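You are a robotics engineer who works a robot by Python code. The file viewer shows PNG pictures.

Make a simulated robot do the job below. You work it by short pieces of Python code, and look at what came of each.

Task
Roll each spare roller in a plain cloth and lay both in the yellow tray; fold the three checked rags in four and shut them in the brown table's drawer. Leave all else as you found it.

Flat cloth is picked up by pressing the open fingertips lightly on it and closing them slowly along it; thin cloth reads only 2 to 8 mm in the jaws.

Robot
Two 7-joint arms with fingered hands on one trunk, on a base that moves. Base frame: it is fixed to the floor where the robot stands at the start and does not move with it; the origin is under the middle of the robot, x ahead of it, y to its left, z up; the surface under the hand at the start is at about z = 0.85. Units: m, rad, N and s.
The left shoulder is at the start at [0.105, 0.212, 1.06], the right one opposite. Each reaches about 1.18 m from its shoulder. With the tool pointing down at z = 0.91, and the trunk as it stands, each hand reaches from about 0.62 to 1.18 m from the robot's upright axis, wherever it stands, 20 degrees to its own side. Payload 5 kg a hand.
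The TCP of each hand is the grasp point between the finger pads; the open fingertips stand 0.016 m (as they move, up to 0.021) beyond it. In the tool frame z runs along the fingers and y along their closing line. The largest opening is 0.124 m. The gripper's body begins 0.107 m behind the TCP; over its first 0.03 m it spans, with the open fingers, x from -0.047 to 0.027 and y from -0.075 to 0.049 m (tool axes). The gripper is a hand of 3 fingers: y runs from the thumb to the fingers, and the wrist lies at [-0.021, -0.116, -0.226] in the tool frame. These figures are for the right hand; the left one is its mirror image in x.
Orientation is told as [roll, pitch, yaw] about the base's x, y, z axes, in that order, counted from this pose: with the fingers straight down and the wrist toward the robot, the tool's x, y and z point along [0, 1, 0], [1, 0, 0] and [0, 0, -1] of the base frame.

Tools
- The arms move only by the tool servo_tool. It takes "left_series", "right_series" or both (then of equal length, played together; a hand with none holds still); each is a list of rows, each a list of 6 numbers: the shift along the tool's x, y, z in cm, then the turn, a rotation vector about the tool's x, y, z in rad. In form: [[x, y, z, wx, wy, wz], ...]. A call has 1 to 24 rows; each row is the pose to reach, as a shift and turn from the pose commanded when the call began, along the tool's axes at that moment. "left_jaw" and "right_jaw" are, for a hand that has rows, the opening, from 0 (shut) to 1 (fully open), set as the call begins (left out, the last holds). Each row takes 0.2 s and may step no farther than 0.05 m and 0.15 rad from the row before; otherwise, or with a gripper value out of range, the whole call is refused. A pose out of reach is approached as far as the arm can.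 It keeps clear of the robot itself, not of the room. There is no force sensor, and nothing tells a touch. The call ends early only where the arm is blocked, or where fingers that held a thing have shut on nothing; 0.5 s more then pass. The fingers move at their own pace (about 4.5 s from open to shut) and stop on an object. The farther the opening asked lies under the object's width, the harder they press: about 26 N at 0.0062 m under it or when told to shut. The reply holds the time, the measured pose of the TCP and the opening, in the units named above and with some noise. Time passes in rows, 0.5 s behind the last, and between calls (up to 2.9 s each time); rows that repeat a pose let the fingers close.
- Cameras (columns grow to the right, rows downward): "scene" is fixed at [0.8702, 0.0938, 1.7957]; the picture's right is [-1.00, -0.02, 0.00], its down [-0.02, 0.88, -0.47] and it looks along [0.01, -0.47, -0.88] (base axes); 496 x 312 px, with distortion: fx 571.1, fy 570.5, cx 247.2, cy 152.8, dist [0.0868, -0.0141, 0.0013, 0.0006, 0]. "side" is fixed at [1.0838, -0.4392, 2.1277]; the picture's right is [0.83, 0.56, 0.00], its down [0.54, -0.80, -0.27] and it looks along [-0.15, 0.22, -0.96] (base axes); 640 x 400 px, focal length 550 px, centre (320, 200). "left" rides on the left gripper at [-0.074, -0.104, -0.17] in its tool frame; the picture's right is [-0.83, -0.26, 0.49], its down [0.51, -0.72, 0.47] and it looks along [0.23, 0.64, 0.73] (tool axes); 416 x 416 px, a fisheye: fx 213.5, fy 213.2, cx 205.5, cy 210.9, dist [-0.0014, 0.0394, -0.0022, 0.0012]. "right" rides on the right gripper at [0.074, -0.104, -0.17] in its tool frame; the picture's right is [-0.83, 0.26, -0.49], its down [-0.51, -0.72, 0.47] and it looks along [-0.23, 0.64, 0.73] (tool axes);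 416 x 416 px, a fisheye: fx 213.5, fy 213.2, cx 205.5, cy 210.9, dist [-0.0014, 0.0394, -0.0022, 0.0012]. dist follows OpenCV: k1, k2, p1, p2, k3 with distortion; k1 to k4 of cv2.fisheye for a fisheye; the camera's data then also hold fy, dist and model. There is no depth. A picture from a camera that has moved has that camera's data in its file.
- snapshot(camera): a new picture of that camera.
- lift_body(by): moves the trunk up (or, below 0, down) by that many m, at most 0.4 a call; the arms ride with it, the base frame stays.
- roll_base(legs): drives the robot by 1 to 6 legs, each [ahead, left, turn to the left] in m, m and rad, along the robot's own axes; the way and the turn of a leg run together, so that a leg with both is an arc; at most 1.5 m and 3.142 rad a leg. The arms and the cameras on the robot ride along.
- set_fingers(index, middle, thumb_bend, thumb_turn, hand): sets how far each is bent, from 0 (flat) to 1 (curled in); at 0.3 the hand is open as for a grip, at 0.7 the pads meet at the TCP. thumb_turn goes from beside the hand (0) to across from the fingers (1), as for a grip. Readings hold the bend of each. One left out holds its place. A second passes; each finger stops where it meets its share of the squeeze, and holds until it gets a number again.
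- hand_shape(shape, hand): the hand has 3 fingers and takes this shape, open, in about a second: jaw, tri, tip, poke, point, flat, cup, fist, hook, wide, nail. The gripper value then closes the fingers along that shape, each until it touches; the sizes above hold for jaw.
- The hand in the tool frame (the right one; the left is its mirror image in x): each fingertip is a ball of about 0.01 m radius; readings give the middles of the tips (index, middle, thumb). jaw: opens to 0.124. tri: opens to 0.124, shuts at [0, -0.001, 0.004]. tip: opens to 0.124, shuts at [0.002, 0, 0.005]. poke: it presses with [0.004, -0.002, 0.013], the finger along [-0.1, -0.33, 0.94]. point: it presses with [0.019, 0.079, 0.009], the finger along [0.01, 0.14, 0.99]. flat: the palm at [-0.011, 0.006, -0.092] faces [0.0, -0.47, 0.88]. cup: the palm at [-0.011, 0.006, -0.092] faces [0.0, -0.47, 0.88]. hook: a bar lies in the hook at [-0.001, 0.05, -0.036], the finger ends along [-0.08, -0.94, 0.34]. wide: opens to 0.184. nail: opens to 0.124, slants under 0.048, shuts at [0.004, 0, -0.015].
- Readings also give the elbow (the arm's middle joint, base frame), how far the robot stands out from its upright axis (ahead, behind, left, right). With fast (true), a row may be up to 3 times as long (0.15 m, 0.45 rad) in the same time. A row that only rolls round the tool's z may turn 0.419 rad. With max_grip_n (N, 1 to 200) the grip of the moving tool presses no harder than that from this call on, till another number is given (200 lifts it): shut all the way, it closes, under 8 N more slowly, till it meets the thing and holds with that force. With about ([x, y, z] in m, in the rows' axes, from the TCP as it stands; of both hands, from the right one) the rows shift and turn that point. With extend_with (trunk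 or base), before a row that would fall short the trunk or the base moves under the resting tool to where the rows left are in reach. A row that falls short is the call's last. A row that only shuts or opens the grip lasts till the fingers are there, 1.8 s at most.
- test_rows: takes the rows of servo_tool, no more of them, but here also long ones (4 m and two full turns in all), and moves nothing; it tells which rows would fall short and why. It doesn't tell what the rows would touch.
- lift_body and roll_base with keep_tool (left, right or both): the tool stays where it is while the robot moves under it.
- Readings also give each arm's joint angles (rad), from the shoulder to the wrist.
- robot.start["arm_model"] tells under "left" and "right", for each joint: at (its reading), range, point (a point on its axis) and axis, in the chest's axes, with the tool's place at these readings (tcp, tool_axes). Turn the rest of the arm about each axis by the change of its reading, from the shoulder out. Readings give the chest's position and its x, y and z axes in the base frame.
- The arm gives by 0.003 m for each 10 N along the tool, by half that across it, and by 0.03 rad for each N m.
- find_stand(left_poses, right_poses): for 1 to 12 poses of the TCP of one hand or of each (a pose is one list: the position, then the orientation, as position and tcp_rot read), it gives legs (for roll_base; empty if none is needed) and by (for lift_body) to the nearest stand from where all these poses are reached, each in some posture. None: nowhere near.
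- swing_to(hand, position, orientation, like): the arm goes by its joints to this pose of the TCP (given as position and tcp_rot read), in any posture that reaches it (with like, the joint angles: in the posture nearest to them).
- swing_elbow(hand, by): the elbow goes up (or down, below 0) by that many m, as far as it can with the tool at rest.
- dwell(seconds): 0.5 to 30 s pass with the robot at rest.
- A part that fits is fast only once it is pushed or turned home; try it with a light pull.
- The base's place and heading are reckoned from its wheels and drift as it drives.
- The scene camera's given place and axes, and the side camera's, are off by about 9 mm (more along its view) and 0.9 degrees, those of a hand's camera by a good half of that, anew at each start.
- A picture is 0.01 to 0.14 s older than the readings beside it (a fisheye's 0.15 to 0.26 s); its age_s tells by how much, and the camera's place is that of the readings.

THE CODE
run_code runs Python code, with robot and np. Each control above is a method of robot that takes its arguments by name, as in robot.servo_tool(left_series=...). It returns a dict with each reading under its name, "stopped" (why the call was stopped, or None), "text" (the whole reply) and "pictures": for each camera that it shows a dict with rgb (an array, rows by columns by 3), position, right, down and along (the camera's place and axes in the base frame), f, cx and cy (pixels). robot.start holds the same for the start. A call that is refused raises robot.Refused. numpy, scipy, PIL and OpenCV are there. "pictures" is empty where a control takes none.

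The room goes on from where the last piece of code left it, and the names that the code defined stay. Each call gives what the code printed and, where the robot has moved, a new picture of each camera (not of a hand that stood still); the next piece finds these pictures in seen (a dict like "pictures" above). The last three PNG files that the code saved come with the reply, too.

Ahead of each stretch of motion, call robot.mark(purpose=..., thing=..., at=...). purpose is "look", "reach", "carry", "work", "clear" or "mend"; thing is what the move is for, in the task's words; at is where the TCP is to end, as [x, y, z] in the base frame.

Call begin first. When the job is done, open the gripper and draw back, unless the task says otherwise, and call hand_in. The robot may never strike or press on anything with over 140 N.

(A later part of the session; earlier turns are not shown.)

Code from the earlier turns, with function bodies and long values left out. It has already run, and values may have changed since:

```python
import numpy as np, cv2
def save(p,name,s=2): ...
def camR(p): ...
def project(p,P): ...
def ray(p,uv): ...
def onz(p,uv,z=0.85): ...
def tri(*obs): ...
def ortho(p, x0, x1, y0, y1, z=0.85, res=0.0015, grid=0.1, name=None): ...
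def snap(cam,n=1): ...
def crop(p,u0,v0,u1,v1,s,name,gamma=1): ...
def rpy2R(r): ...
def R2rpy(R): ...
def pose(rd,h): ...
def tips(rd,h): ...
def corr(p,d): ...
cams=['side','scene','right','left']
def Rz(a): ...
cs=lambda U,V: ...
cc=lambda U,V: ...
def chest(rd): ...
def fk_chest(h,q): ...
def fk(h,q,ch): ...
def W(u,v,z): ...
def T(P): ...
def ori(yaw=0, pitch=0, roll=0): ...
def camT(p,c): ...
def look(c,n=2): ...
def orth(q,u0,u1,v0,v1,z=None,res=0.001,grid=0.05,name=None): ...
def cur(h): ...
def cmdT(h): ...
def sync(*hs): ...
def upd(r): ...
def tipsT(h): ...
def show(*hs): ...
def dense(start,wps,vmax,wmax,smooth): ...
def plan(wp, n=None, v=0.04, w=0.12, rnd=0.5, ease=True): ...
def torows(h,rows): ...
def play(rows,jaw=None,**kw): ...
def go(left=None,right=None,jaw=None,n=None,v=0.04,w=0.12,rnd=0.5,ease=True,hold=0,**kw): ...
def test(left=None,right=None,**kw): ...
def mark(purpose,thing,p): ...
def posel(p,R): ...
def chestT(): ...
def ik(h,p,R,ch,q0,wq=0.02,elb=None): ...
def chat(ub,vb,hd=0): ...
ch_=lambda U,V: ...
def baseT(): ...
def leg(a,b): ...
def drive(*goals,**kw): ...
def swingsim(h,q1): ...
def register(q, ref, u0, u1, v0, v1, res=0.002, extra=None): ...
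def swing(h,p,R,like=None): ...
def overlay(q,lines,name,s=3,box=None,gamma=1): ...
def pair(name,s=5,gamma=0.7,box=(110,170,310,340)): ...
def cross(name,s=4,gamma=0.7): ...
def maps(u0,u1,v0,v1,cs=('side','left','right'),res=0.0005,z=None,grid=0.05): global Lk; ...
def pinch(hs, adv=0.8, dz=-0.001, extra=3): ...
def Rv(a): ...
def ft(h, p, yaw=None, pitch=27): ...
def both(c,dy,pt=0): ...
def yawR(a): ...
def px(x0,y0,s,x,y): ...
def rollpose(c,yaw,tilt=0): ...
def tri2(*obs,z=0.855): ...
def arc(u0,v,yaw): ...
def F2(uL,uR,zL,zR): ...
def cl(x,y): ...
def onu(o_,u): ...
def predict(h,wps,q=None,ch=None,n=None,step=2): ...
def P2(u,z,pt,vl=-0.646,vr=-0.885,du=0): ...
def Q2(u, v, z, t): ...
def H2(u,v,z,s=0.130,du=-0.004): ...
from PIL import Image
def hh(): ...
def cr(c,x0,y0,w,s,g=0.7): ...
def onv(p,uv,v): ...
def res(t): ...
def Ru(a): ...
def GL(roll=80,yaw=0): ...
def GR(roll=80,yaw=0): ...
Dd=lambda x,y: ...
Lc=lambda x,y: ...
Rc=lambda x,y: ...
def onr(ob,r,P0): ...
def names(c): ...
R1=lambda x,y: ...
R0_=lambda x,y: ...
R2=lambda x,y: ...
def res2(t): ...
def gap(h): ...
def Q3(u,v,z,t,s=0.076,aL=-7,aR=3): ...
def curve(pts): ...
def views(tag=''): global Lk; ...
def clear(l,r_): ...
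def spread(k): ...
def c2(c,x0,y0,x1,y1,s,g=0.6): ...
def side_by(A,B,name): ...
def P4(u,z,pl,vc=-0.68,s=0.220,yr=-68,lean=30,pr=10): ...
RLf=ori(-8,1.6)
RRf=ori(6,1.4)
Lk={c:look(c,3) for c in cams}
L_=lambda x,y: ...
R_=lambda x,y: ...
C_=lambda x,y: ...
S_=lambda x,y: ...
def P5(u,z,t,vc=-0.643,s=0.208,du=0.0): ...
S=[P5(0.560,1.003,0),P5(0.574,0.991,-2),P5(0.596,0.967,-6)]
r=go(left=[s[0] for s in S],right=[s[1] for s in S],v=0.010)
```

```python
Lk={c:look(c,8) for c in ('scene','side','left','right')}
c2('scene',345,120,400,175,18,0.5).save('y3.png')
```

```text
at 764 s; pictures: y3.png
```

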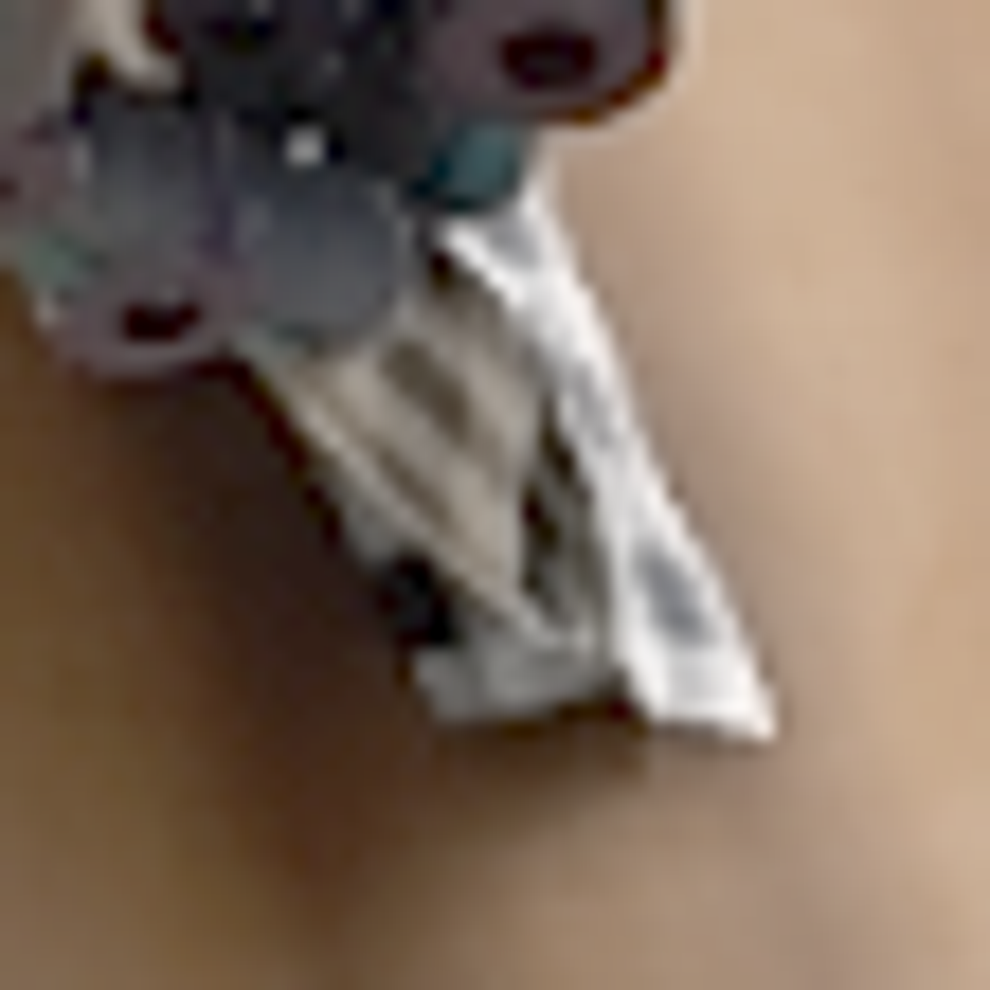

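```python
S=[P5(0.606,0.992,-6),P5(0.626,0.992,-8),P5(0.634,0.975,-9),P5(0.640,0.960,-10)]
mark('mend','black checked rag: straighten the lower corner while laying the fold',(0.64,-0.539,0.96))
r=go(left=[s[0] for s in S],right=[s[1] for s in S],v=0.010,rnd=0.25)
print(r['stopped'],gap('left'),gap('right'))
maps(0.46,0.78,-0.84,-0.44,cs=('left','right'),res=0.0004)
side_by(c2('scene',320,115,390,185,14,0.5),c2('side',100,200,250,380,6,0.7),'y2.png')
```

```text
None (0.0159, 0.0192) (0.0178, 0.0207)
at 766 s; pictures: scene, right, left, side, o0.png, o1.png, y2.png
```

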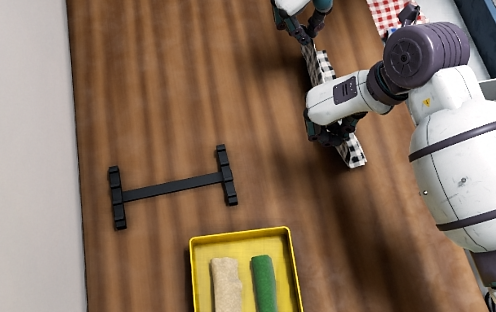

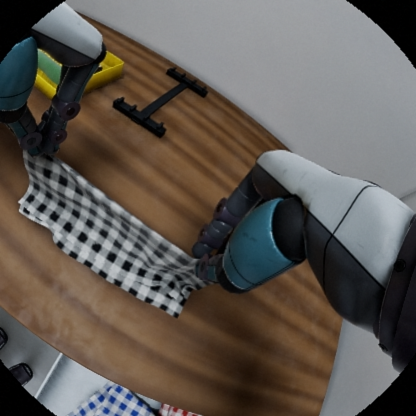

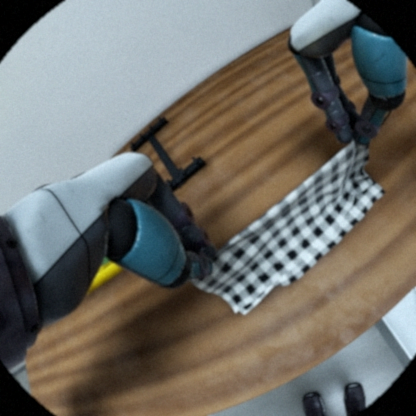

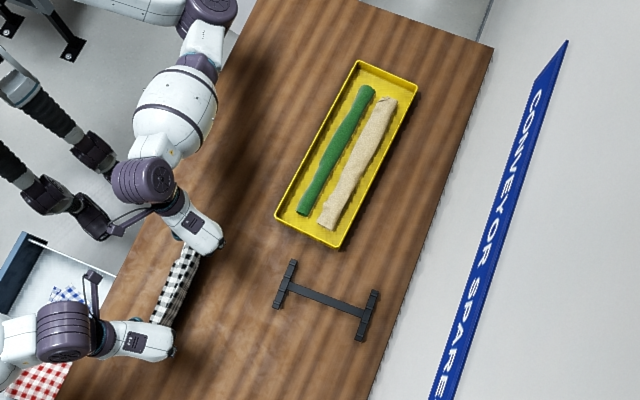

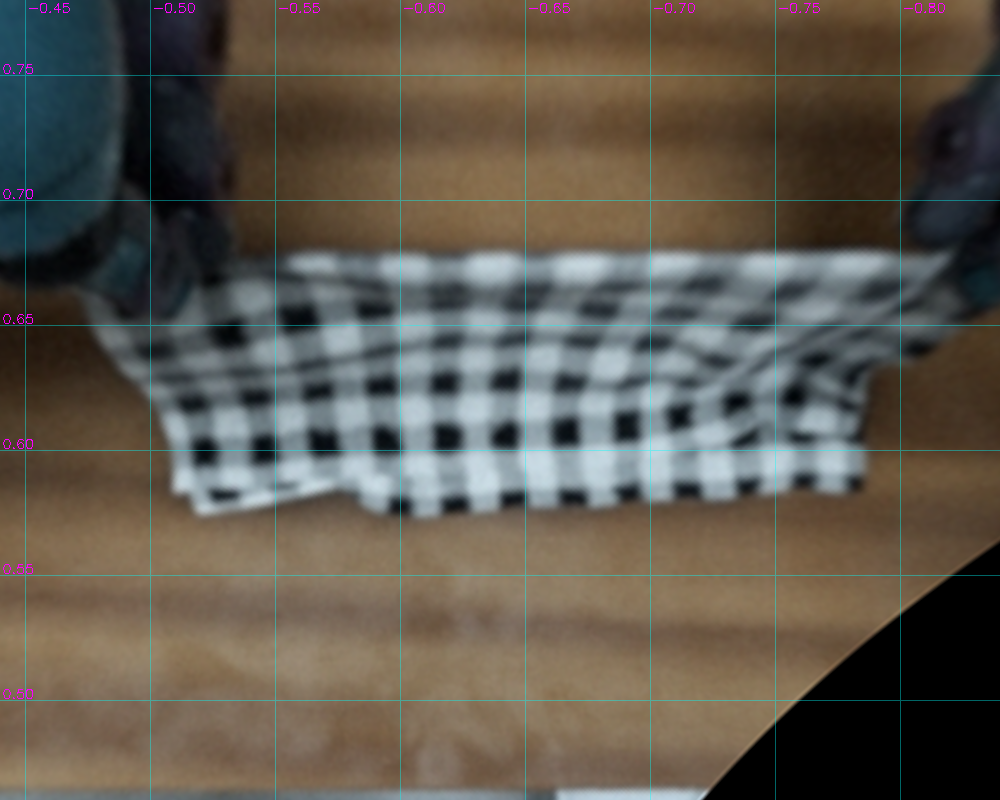

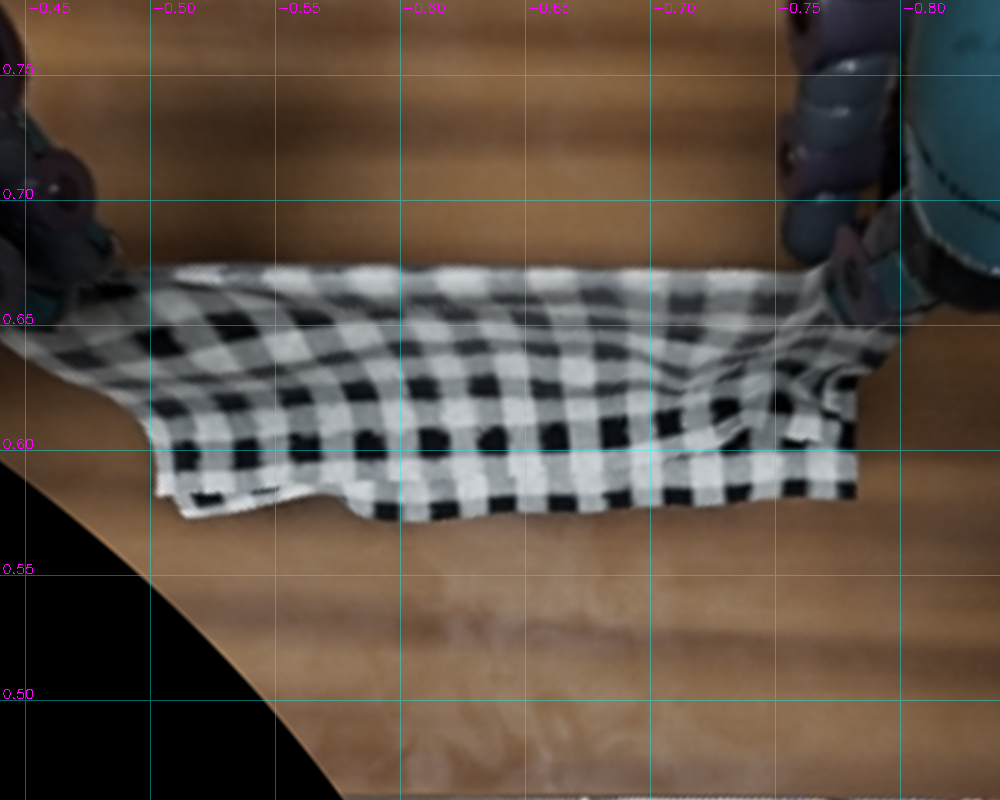

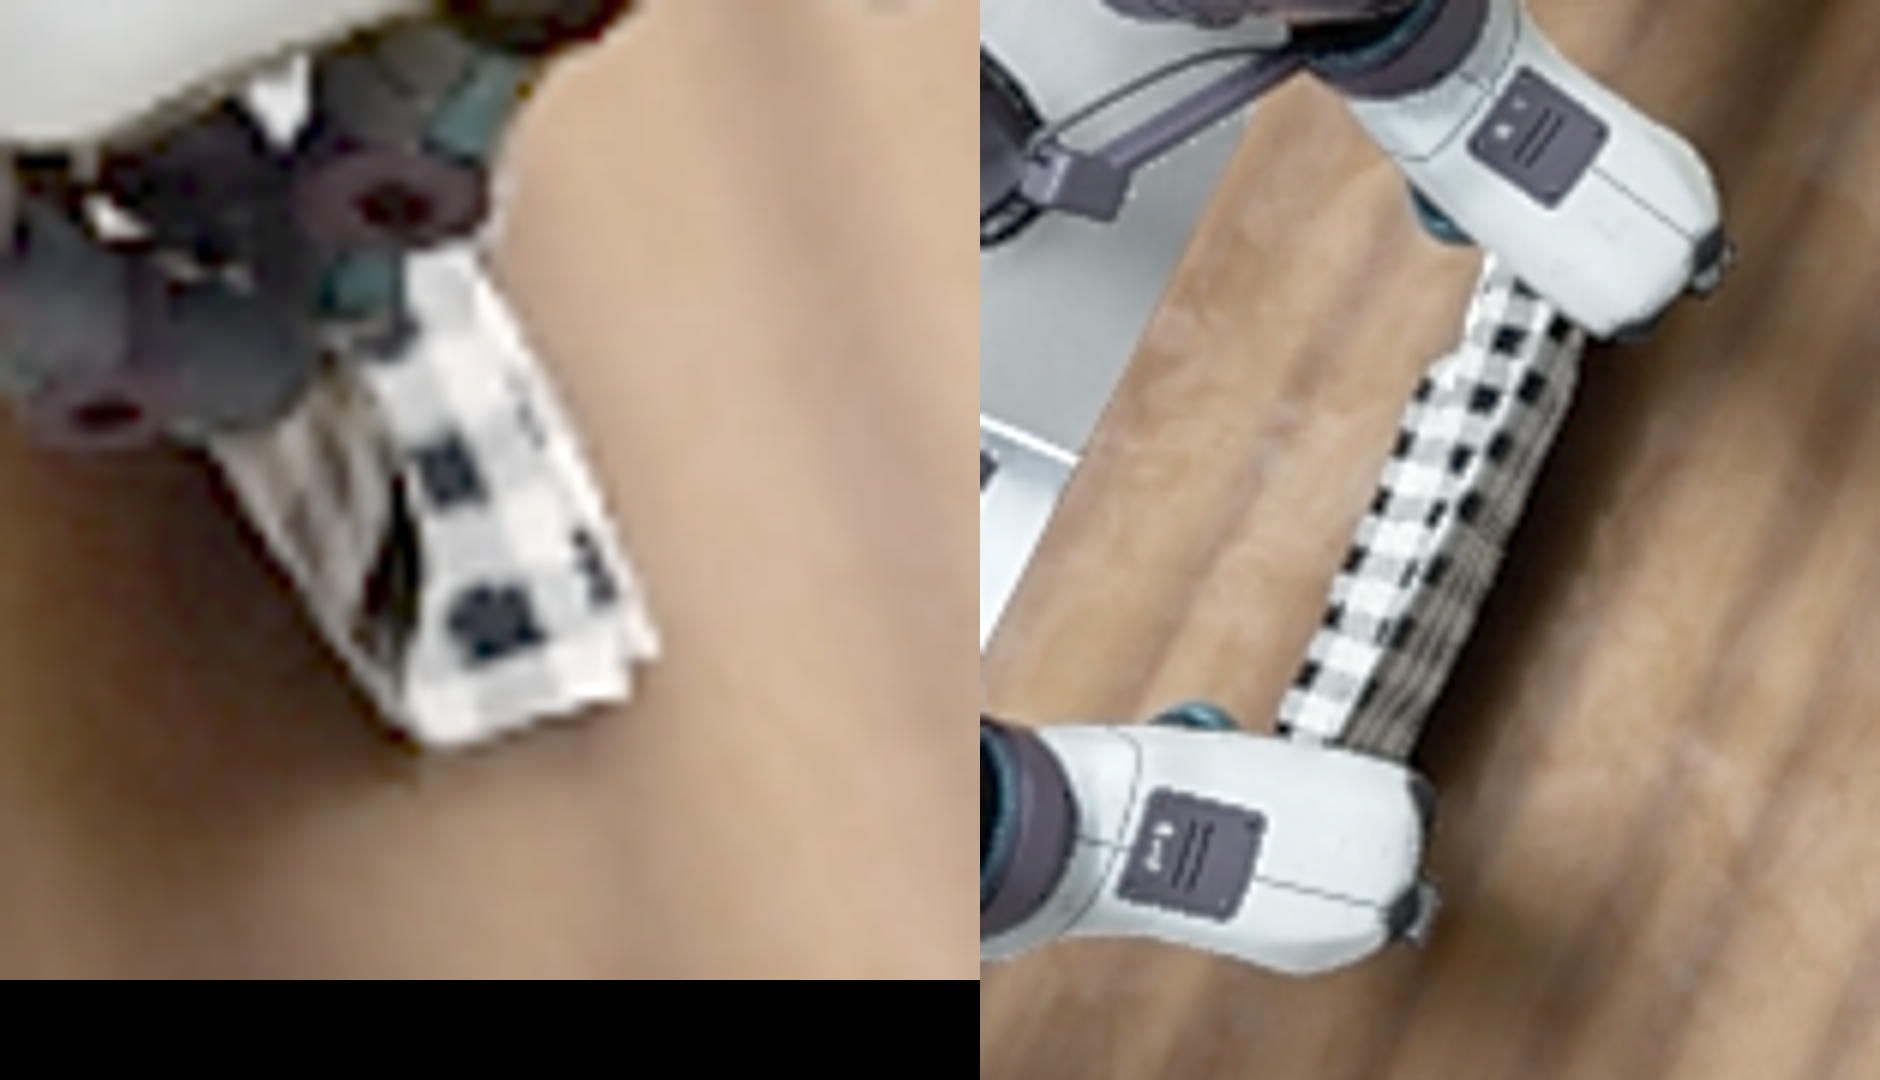

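```python
S=[P5(0.668,0.928,-15,du=0.004),P5(0.692,0.886,-21,du=0.008)]
mark('work','black checked rag: lay the first fold',(0.688,-0.539,0.886))
r=go(left=[s[0] for s in S],right=[s[1] for s in S],v=0.015)
print(r['stopped'],gap('left'),gap('right'))
maps(0.50,0.80,-0.84,-0.44,cs=('left','right'),res=0.0004)
side_by(c2('scene',270,40,390,190,7,0.6),c2('side',130,220,270,380,6,0.7),'y2.png')
```

```text
None (0.0159, 0.0192) (0.0178, 0.0207)
at 768 s; pictures: scene, right, left, side, o0.png, o1.png, y2.png
```

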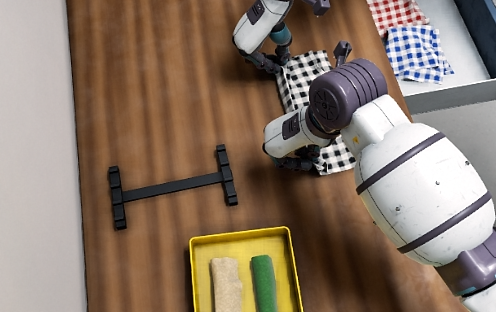

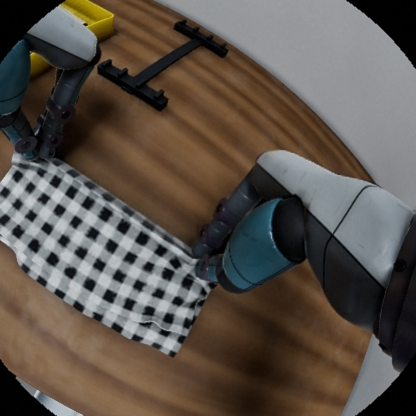

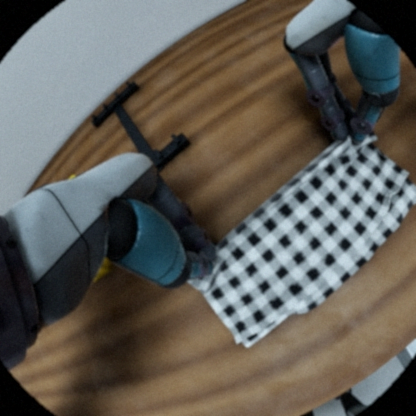

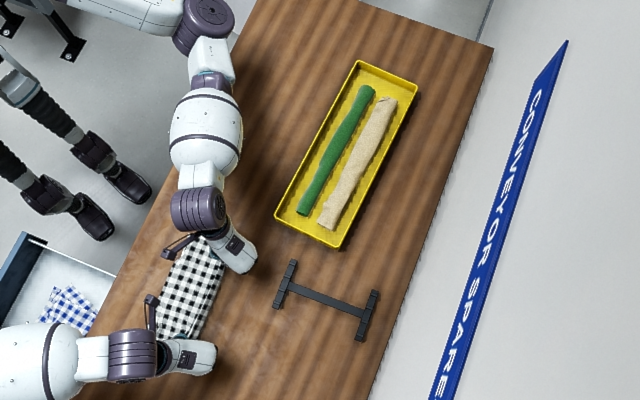

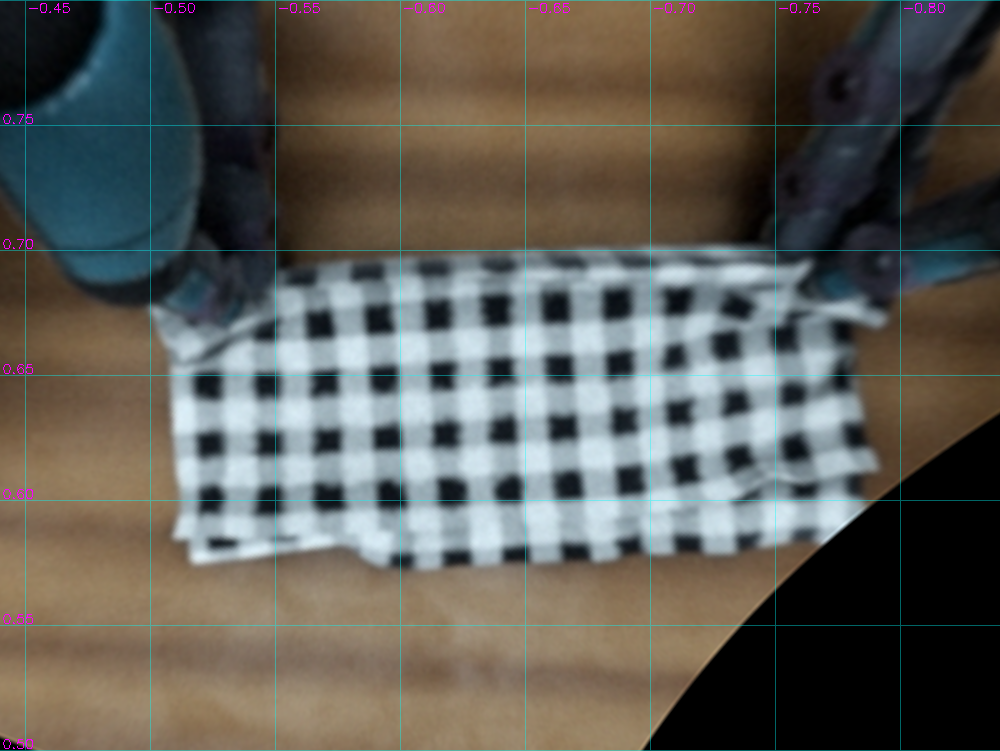

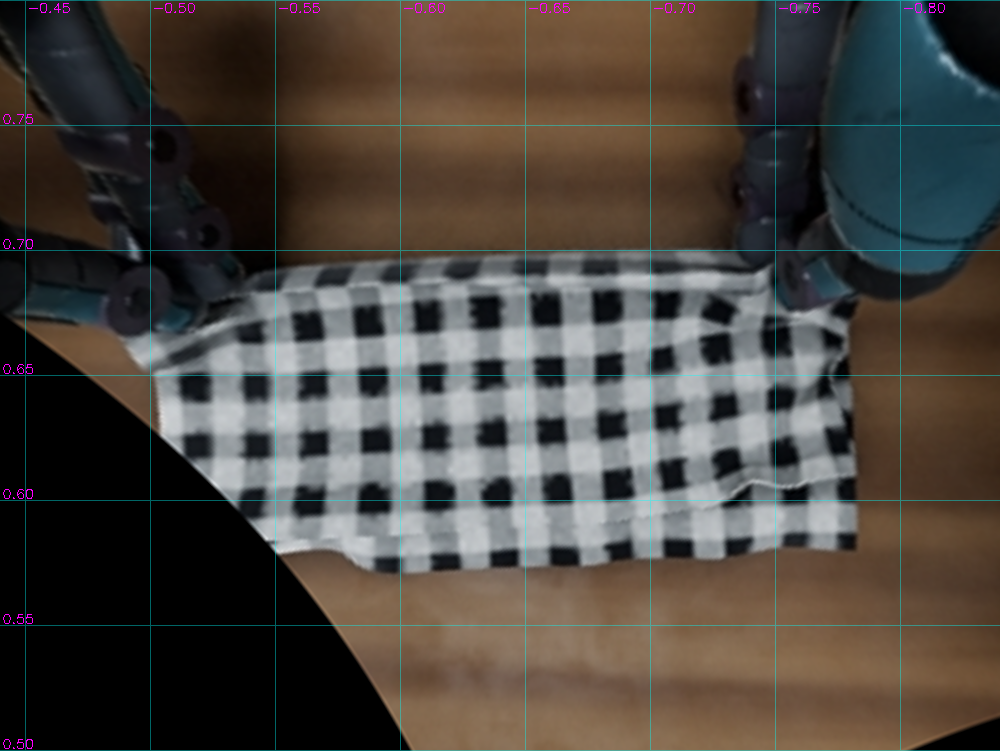

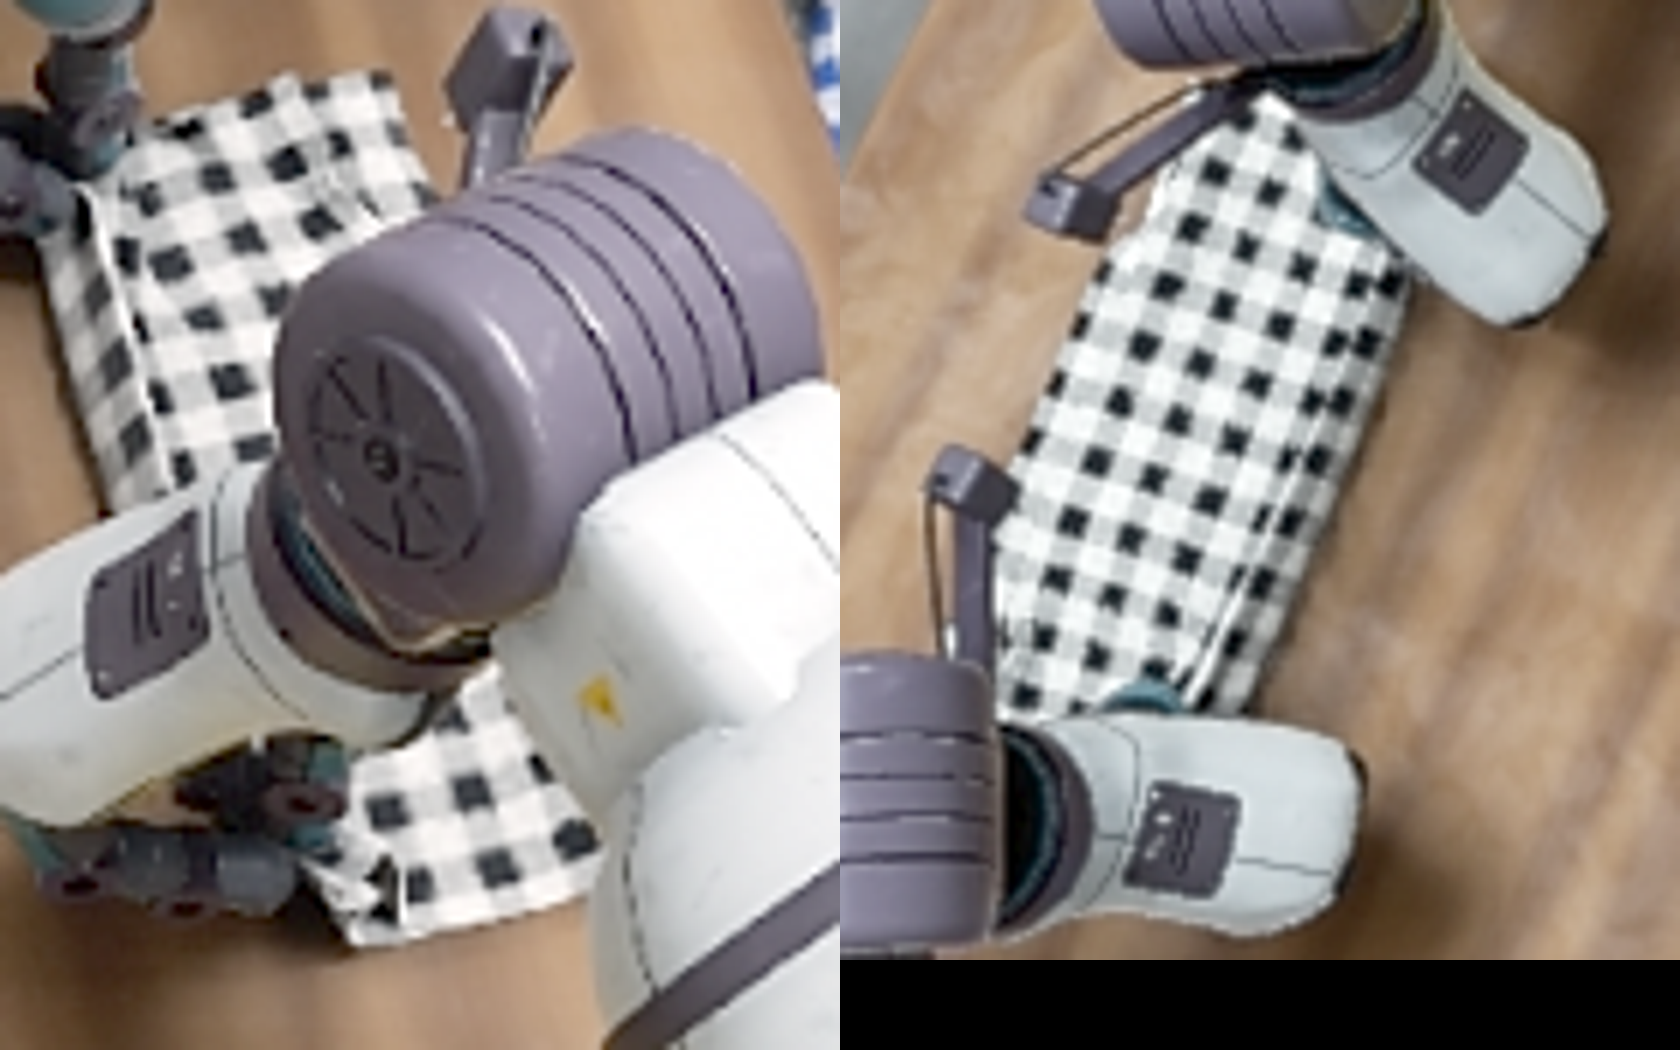

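```python
mark('clear','black checked rag',(0.72,-0.535,0.93))
s1=P5(0.703,0.887,-21,du=0.008)
r=go(left=[s1[0]],right=[s1[1]],jaw=0.040,n=6)
s2=P5(0.722,0.897,-20,du=0.008)
uc,vc=0.646,-0.645
lq,rq=Q3(uc,vc,0.935,0)
Lw=[s2[0],((0.70,-0.53,0.945),ori(-30,-8)),((0.635,-0.575,0.955),Rv(-4)@ori(-75,0))]
Rw=[s2[1],((0.715,-0.76,0.945),ori(28,-8)),((0.695,-0.72,0.955),Rv(2)@ori(75,0))]
print([clear(a,b) for a,b in zip(Lw,Rw)])
predict('left',Lw,step=4); predict('right',Rw,step=4)
r=go(left=Lw,right=Rw,v=0.03,w=0.14,jaw=0.046)
print(r['stopped'])
maps(0.50,0.80,-0.84,-0.44,cs=('left','right','side'),res=0.0004)
```

```text
[np.float64(0.088), np.float64(0.178), np.float64(0.096)]
   [ 0.711 -0.539  0.894] elbow [ 0.468 -0.117  1.071] q [ 1.23  0.61 -0.94  1.64  0.78 -1.56  0.99] err 0.0000
   [ 0.699 -0.533  0.941] elbow [ 0.465 -0.074  1.093] q [ 1.25  0.71 -0.95  1.8   0.8  -1.42  0.7 ] err 0.0000
   [ 0.663 -0.555  0.951] elbow [ 0.459 -0.054  1.098] q [ 1.24  0.76 -0.97  1.88  0.94 -1.23  0.31] err 0.0000
   [ 0.635 -0.575  0.955] elbow [ 0.458 -0.049  1.101] q [ 1.24  0.77 -0.99  1.89  1.1  -1.12 -0.04] err 0.0000
   [ 0.719 -0.747  0.894] elbow [ 0.276 -0.944  1.194] q [ 1.64  0.43 -1.47  1.24  1.26 -1.17  0.38] err 0.0000
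   [ 0.715 -0.757  0.942] elbow [ 0.243 -0.98   1.201] q [ 1.64  0.54 -1.4   1.36  1.37 -1.05 -0.05] err 0.0000
   [ 0.704 -0.737  0.951] elbow [ 0.247 -0.97   1.185] q [ 1.6   0.51 -1.31  1.29  1.63 -1.13 -0.63] err 0.0000
   [ 0.695 -0.72   0.955] elbow [ 0.265 -0.949  1.177] q [ 1.58  0.45 -1.25  1.18  1.79 -1.29 -1.04] err 0.0000
None
at 773 s; pictures: scene, right, left, side, o0.png, o1.png, o2.png
```

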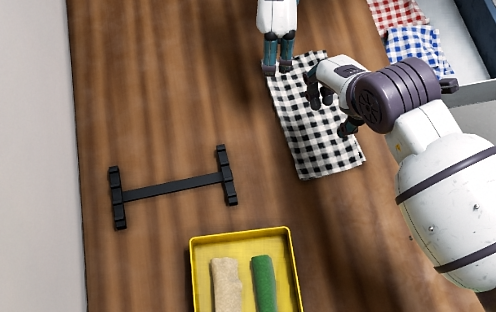

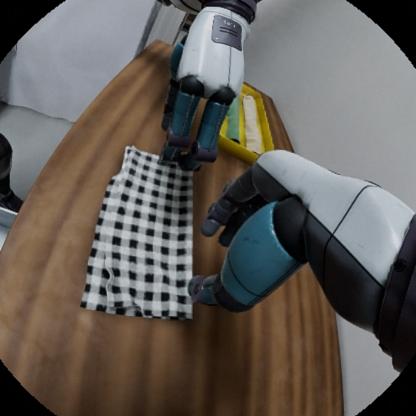

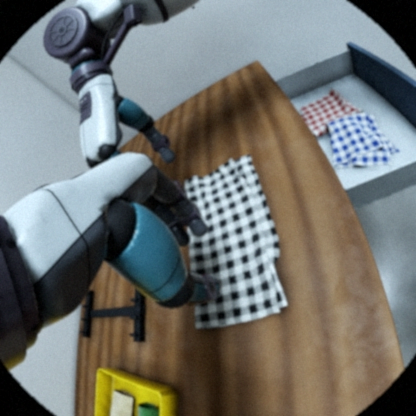

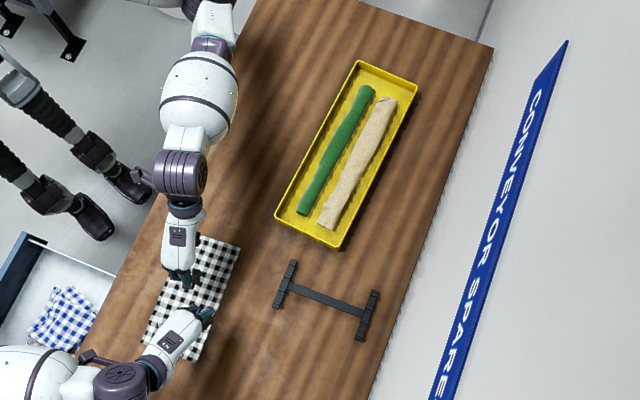

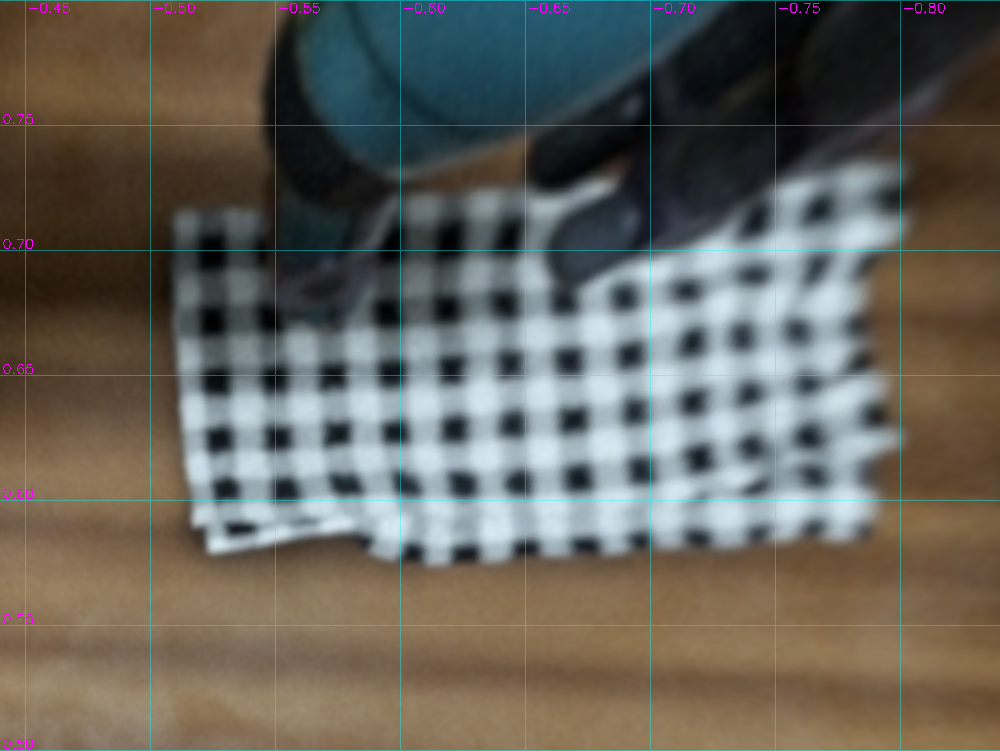

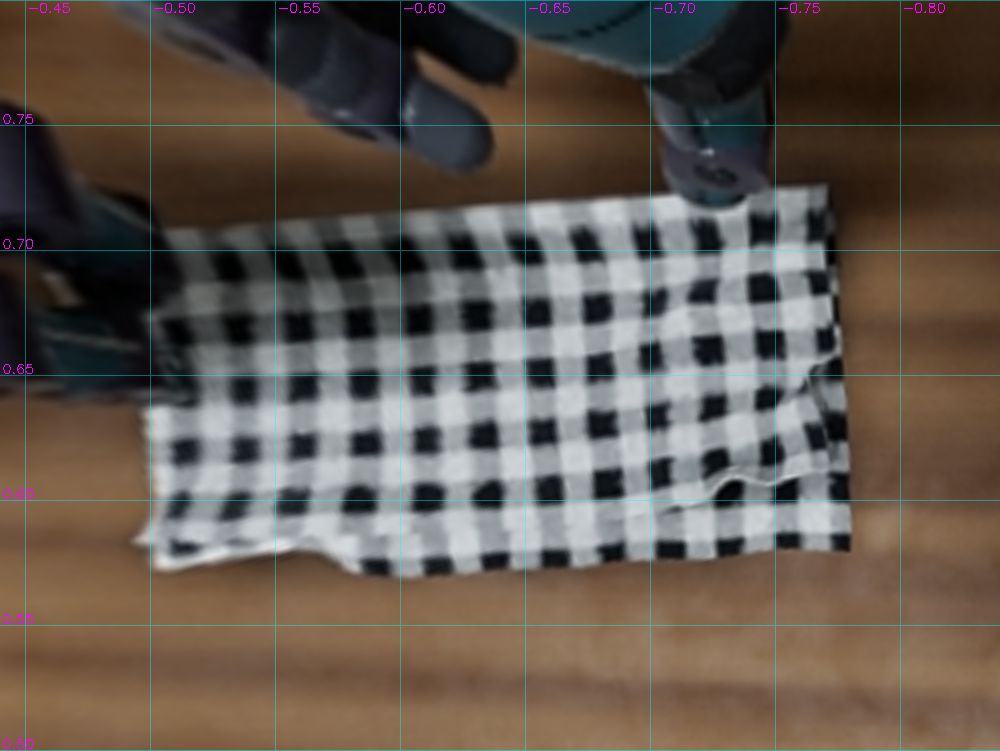

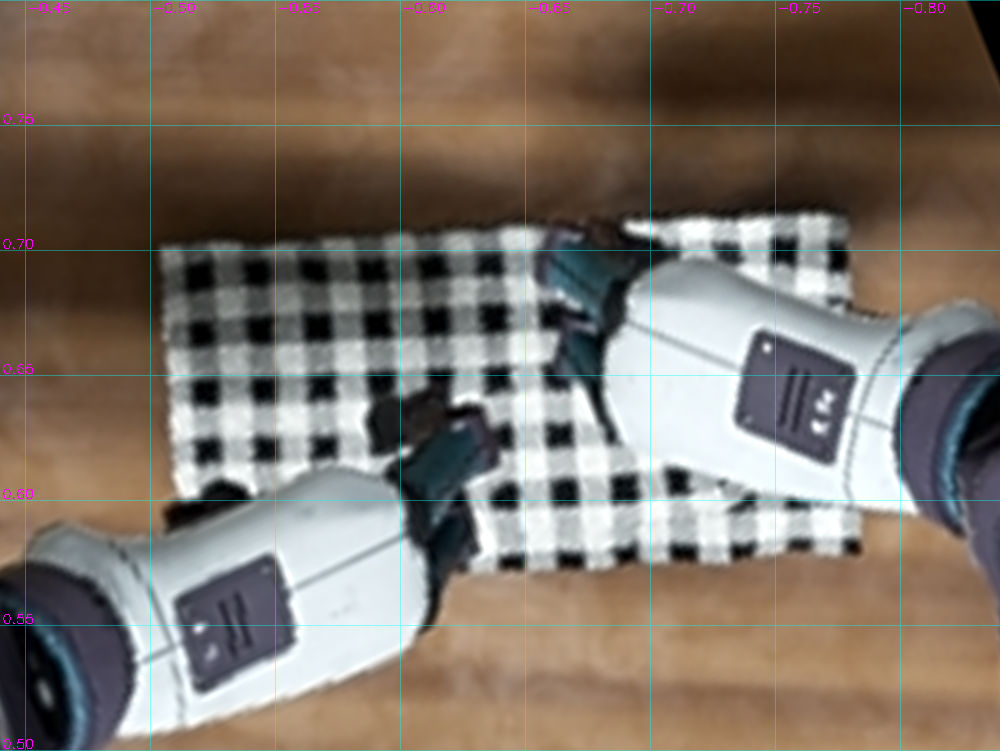

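```python
uc,vc=0.651,-0.641
l1,r1=Q3(uc,vc,0.905,0); l2,r2=Q3(uc,vc,0.8648,0)
l0,r0=Q3(uc,vc,0.935,0); l0=(np.array(l0[0])+[0,0.02,0],l0[1]); r0=(np.array(r0[0])+[0,-0.02,0],r0[1])
mark('reach','black checked rag: middle of the strip',(uc,vc,0.865))
r=go(left=[l0,l1,l2],right=[r0,r1,r2],v=0.022)
print(r['stopped']); show()
maps(0.50,0.80,-0.84,-0.44,cs=('left','right'),res=0.0004)
hh()
```

```text
None
left T [ 0.6121 -0.6482  0.8711] rpy [  6.9  -1.4 -90.3] err mm [-0.9 -0.2  5.3] rot [ 0.004  0.002 -0.002] w 0.0455 bend [0.56, 0.55, 0.55, 1.0] 
   q [1.211, 0.623, -1.087, 1.742, 1.122, -1.009, -0.337] elbow [ 0.46  -0.111  1.063] tips [[-0.0075, 0.032, 0.0052], [0.0159, 0.0331, 0.0054], [0.0003, -0.0344, 0.0043]]
right T [ 0.688  -0.6336  0.8703] rpy [ 2.7 -1.4 90. ] err mm [-1.   0.4  5.5] rot [-0.007 -0.005  0.002] w 0.0463 bend [0.55, 0.55, 0.55, 1.0] 
   q [1.506, 0.286, -1.299, 1.04, 1.82, -1.326, -1.299] elbow [ 0.299 -0.882  1.137] tips [[0.0091, 0.033, 0.0053], [-0.0161, 0.0334, 0.0042], [-0.0014, -0.0333, 0.0033]]
at 776 s; pictures: scene, right, left, side, o0.png, o1.png, hh.png
```

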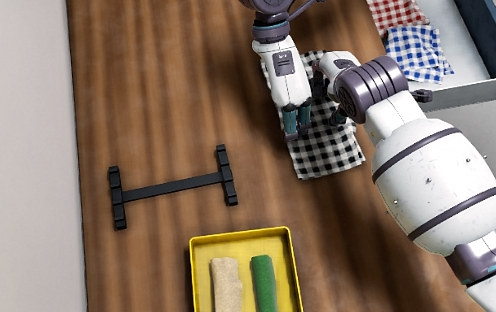

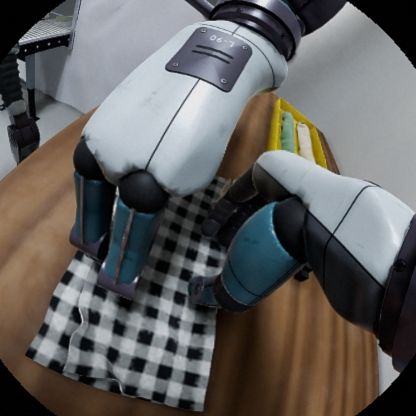

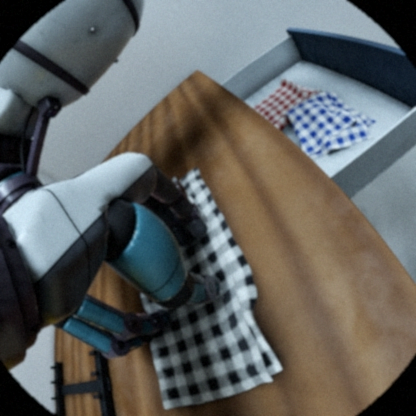

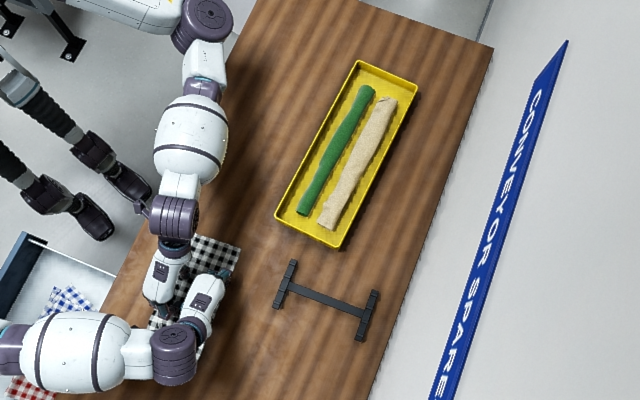

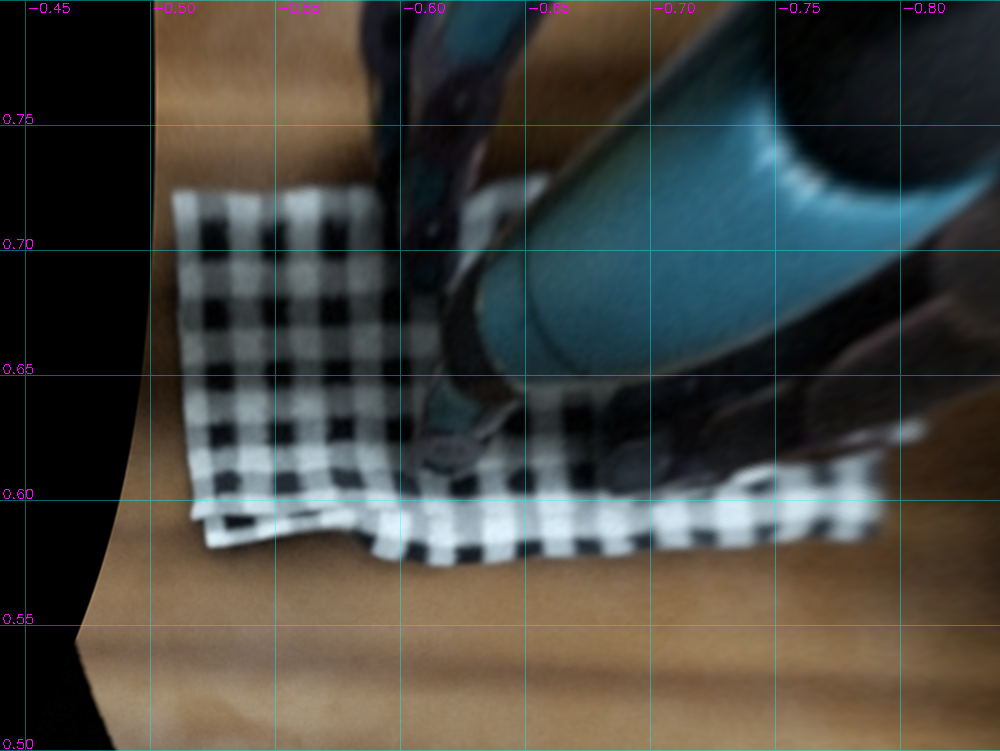

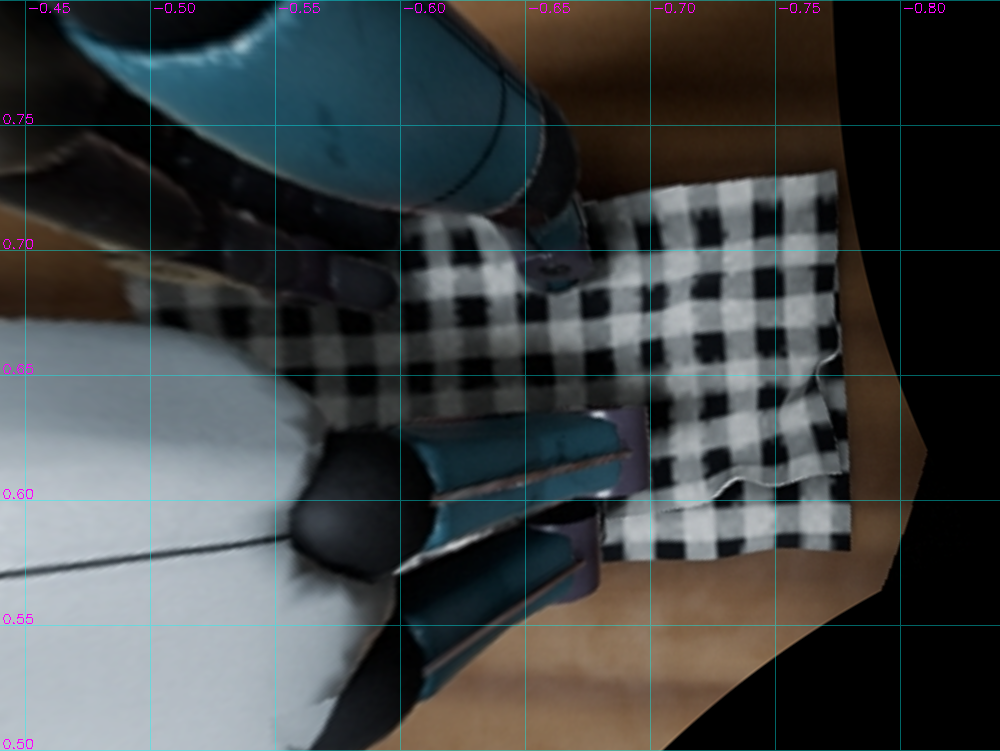

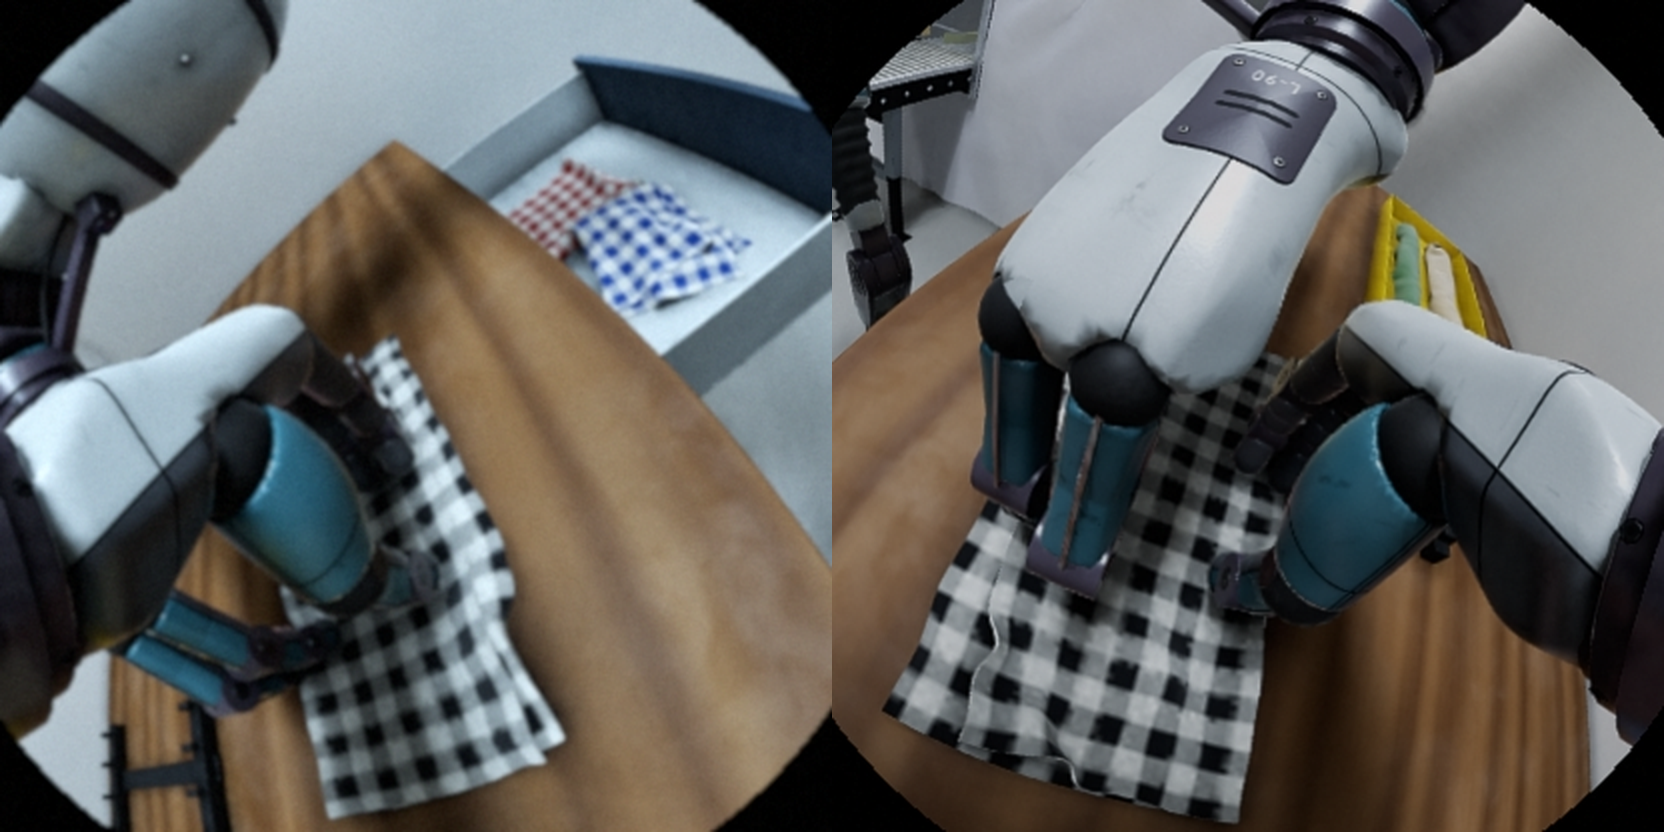

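```python
mark('work','black checked rag: pinch the middle of the strip for the second fold',(uc,vc,0.87))
r=go(left=[l2],right=[r2],jaw=0,n=8,max_grip_n=11)
print(gap('left'),gap('right'))
l3,r3=Q3(uc,vc,0.925,0)
mark('work','black checked rag: lift the strip by its middle',(uc,vc,0.925))
r=go(left=[l3],right=[r3],v=0.02)
print(r['stopped'],gap('left'),gap('right'))
Lk={c:look(c,2) for c in cams}
side_by(cr('left',130,170,220,4,0.7),cr('right',10,170,220,4,0.6),'z2.png')
c2('scene',250,30,390,190,6,0.7).save('y4.png')
```

```text
(0.023, 0.0248) (0.02, 0.0264)
None (0.0235, 0.0254) (0.02, 0.0264)
at 781 s; pictures: scene, right, left, side, z2.png, y4.png
```

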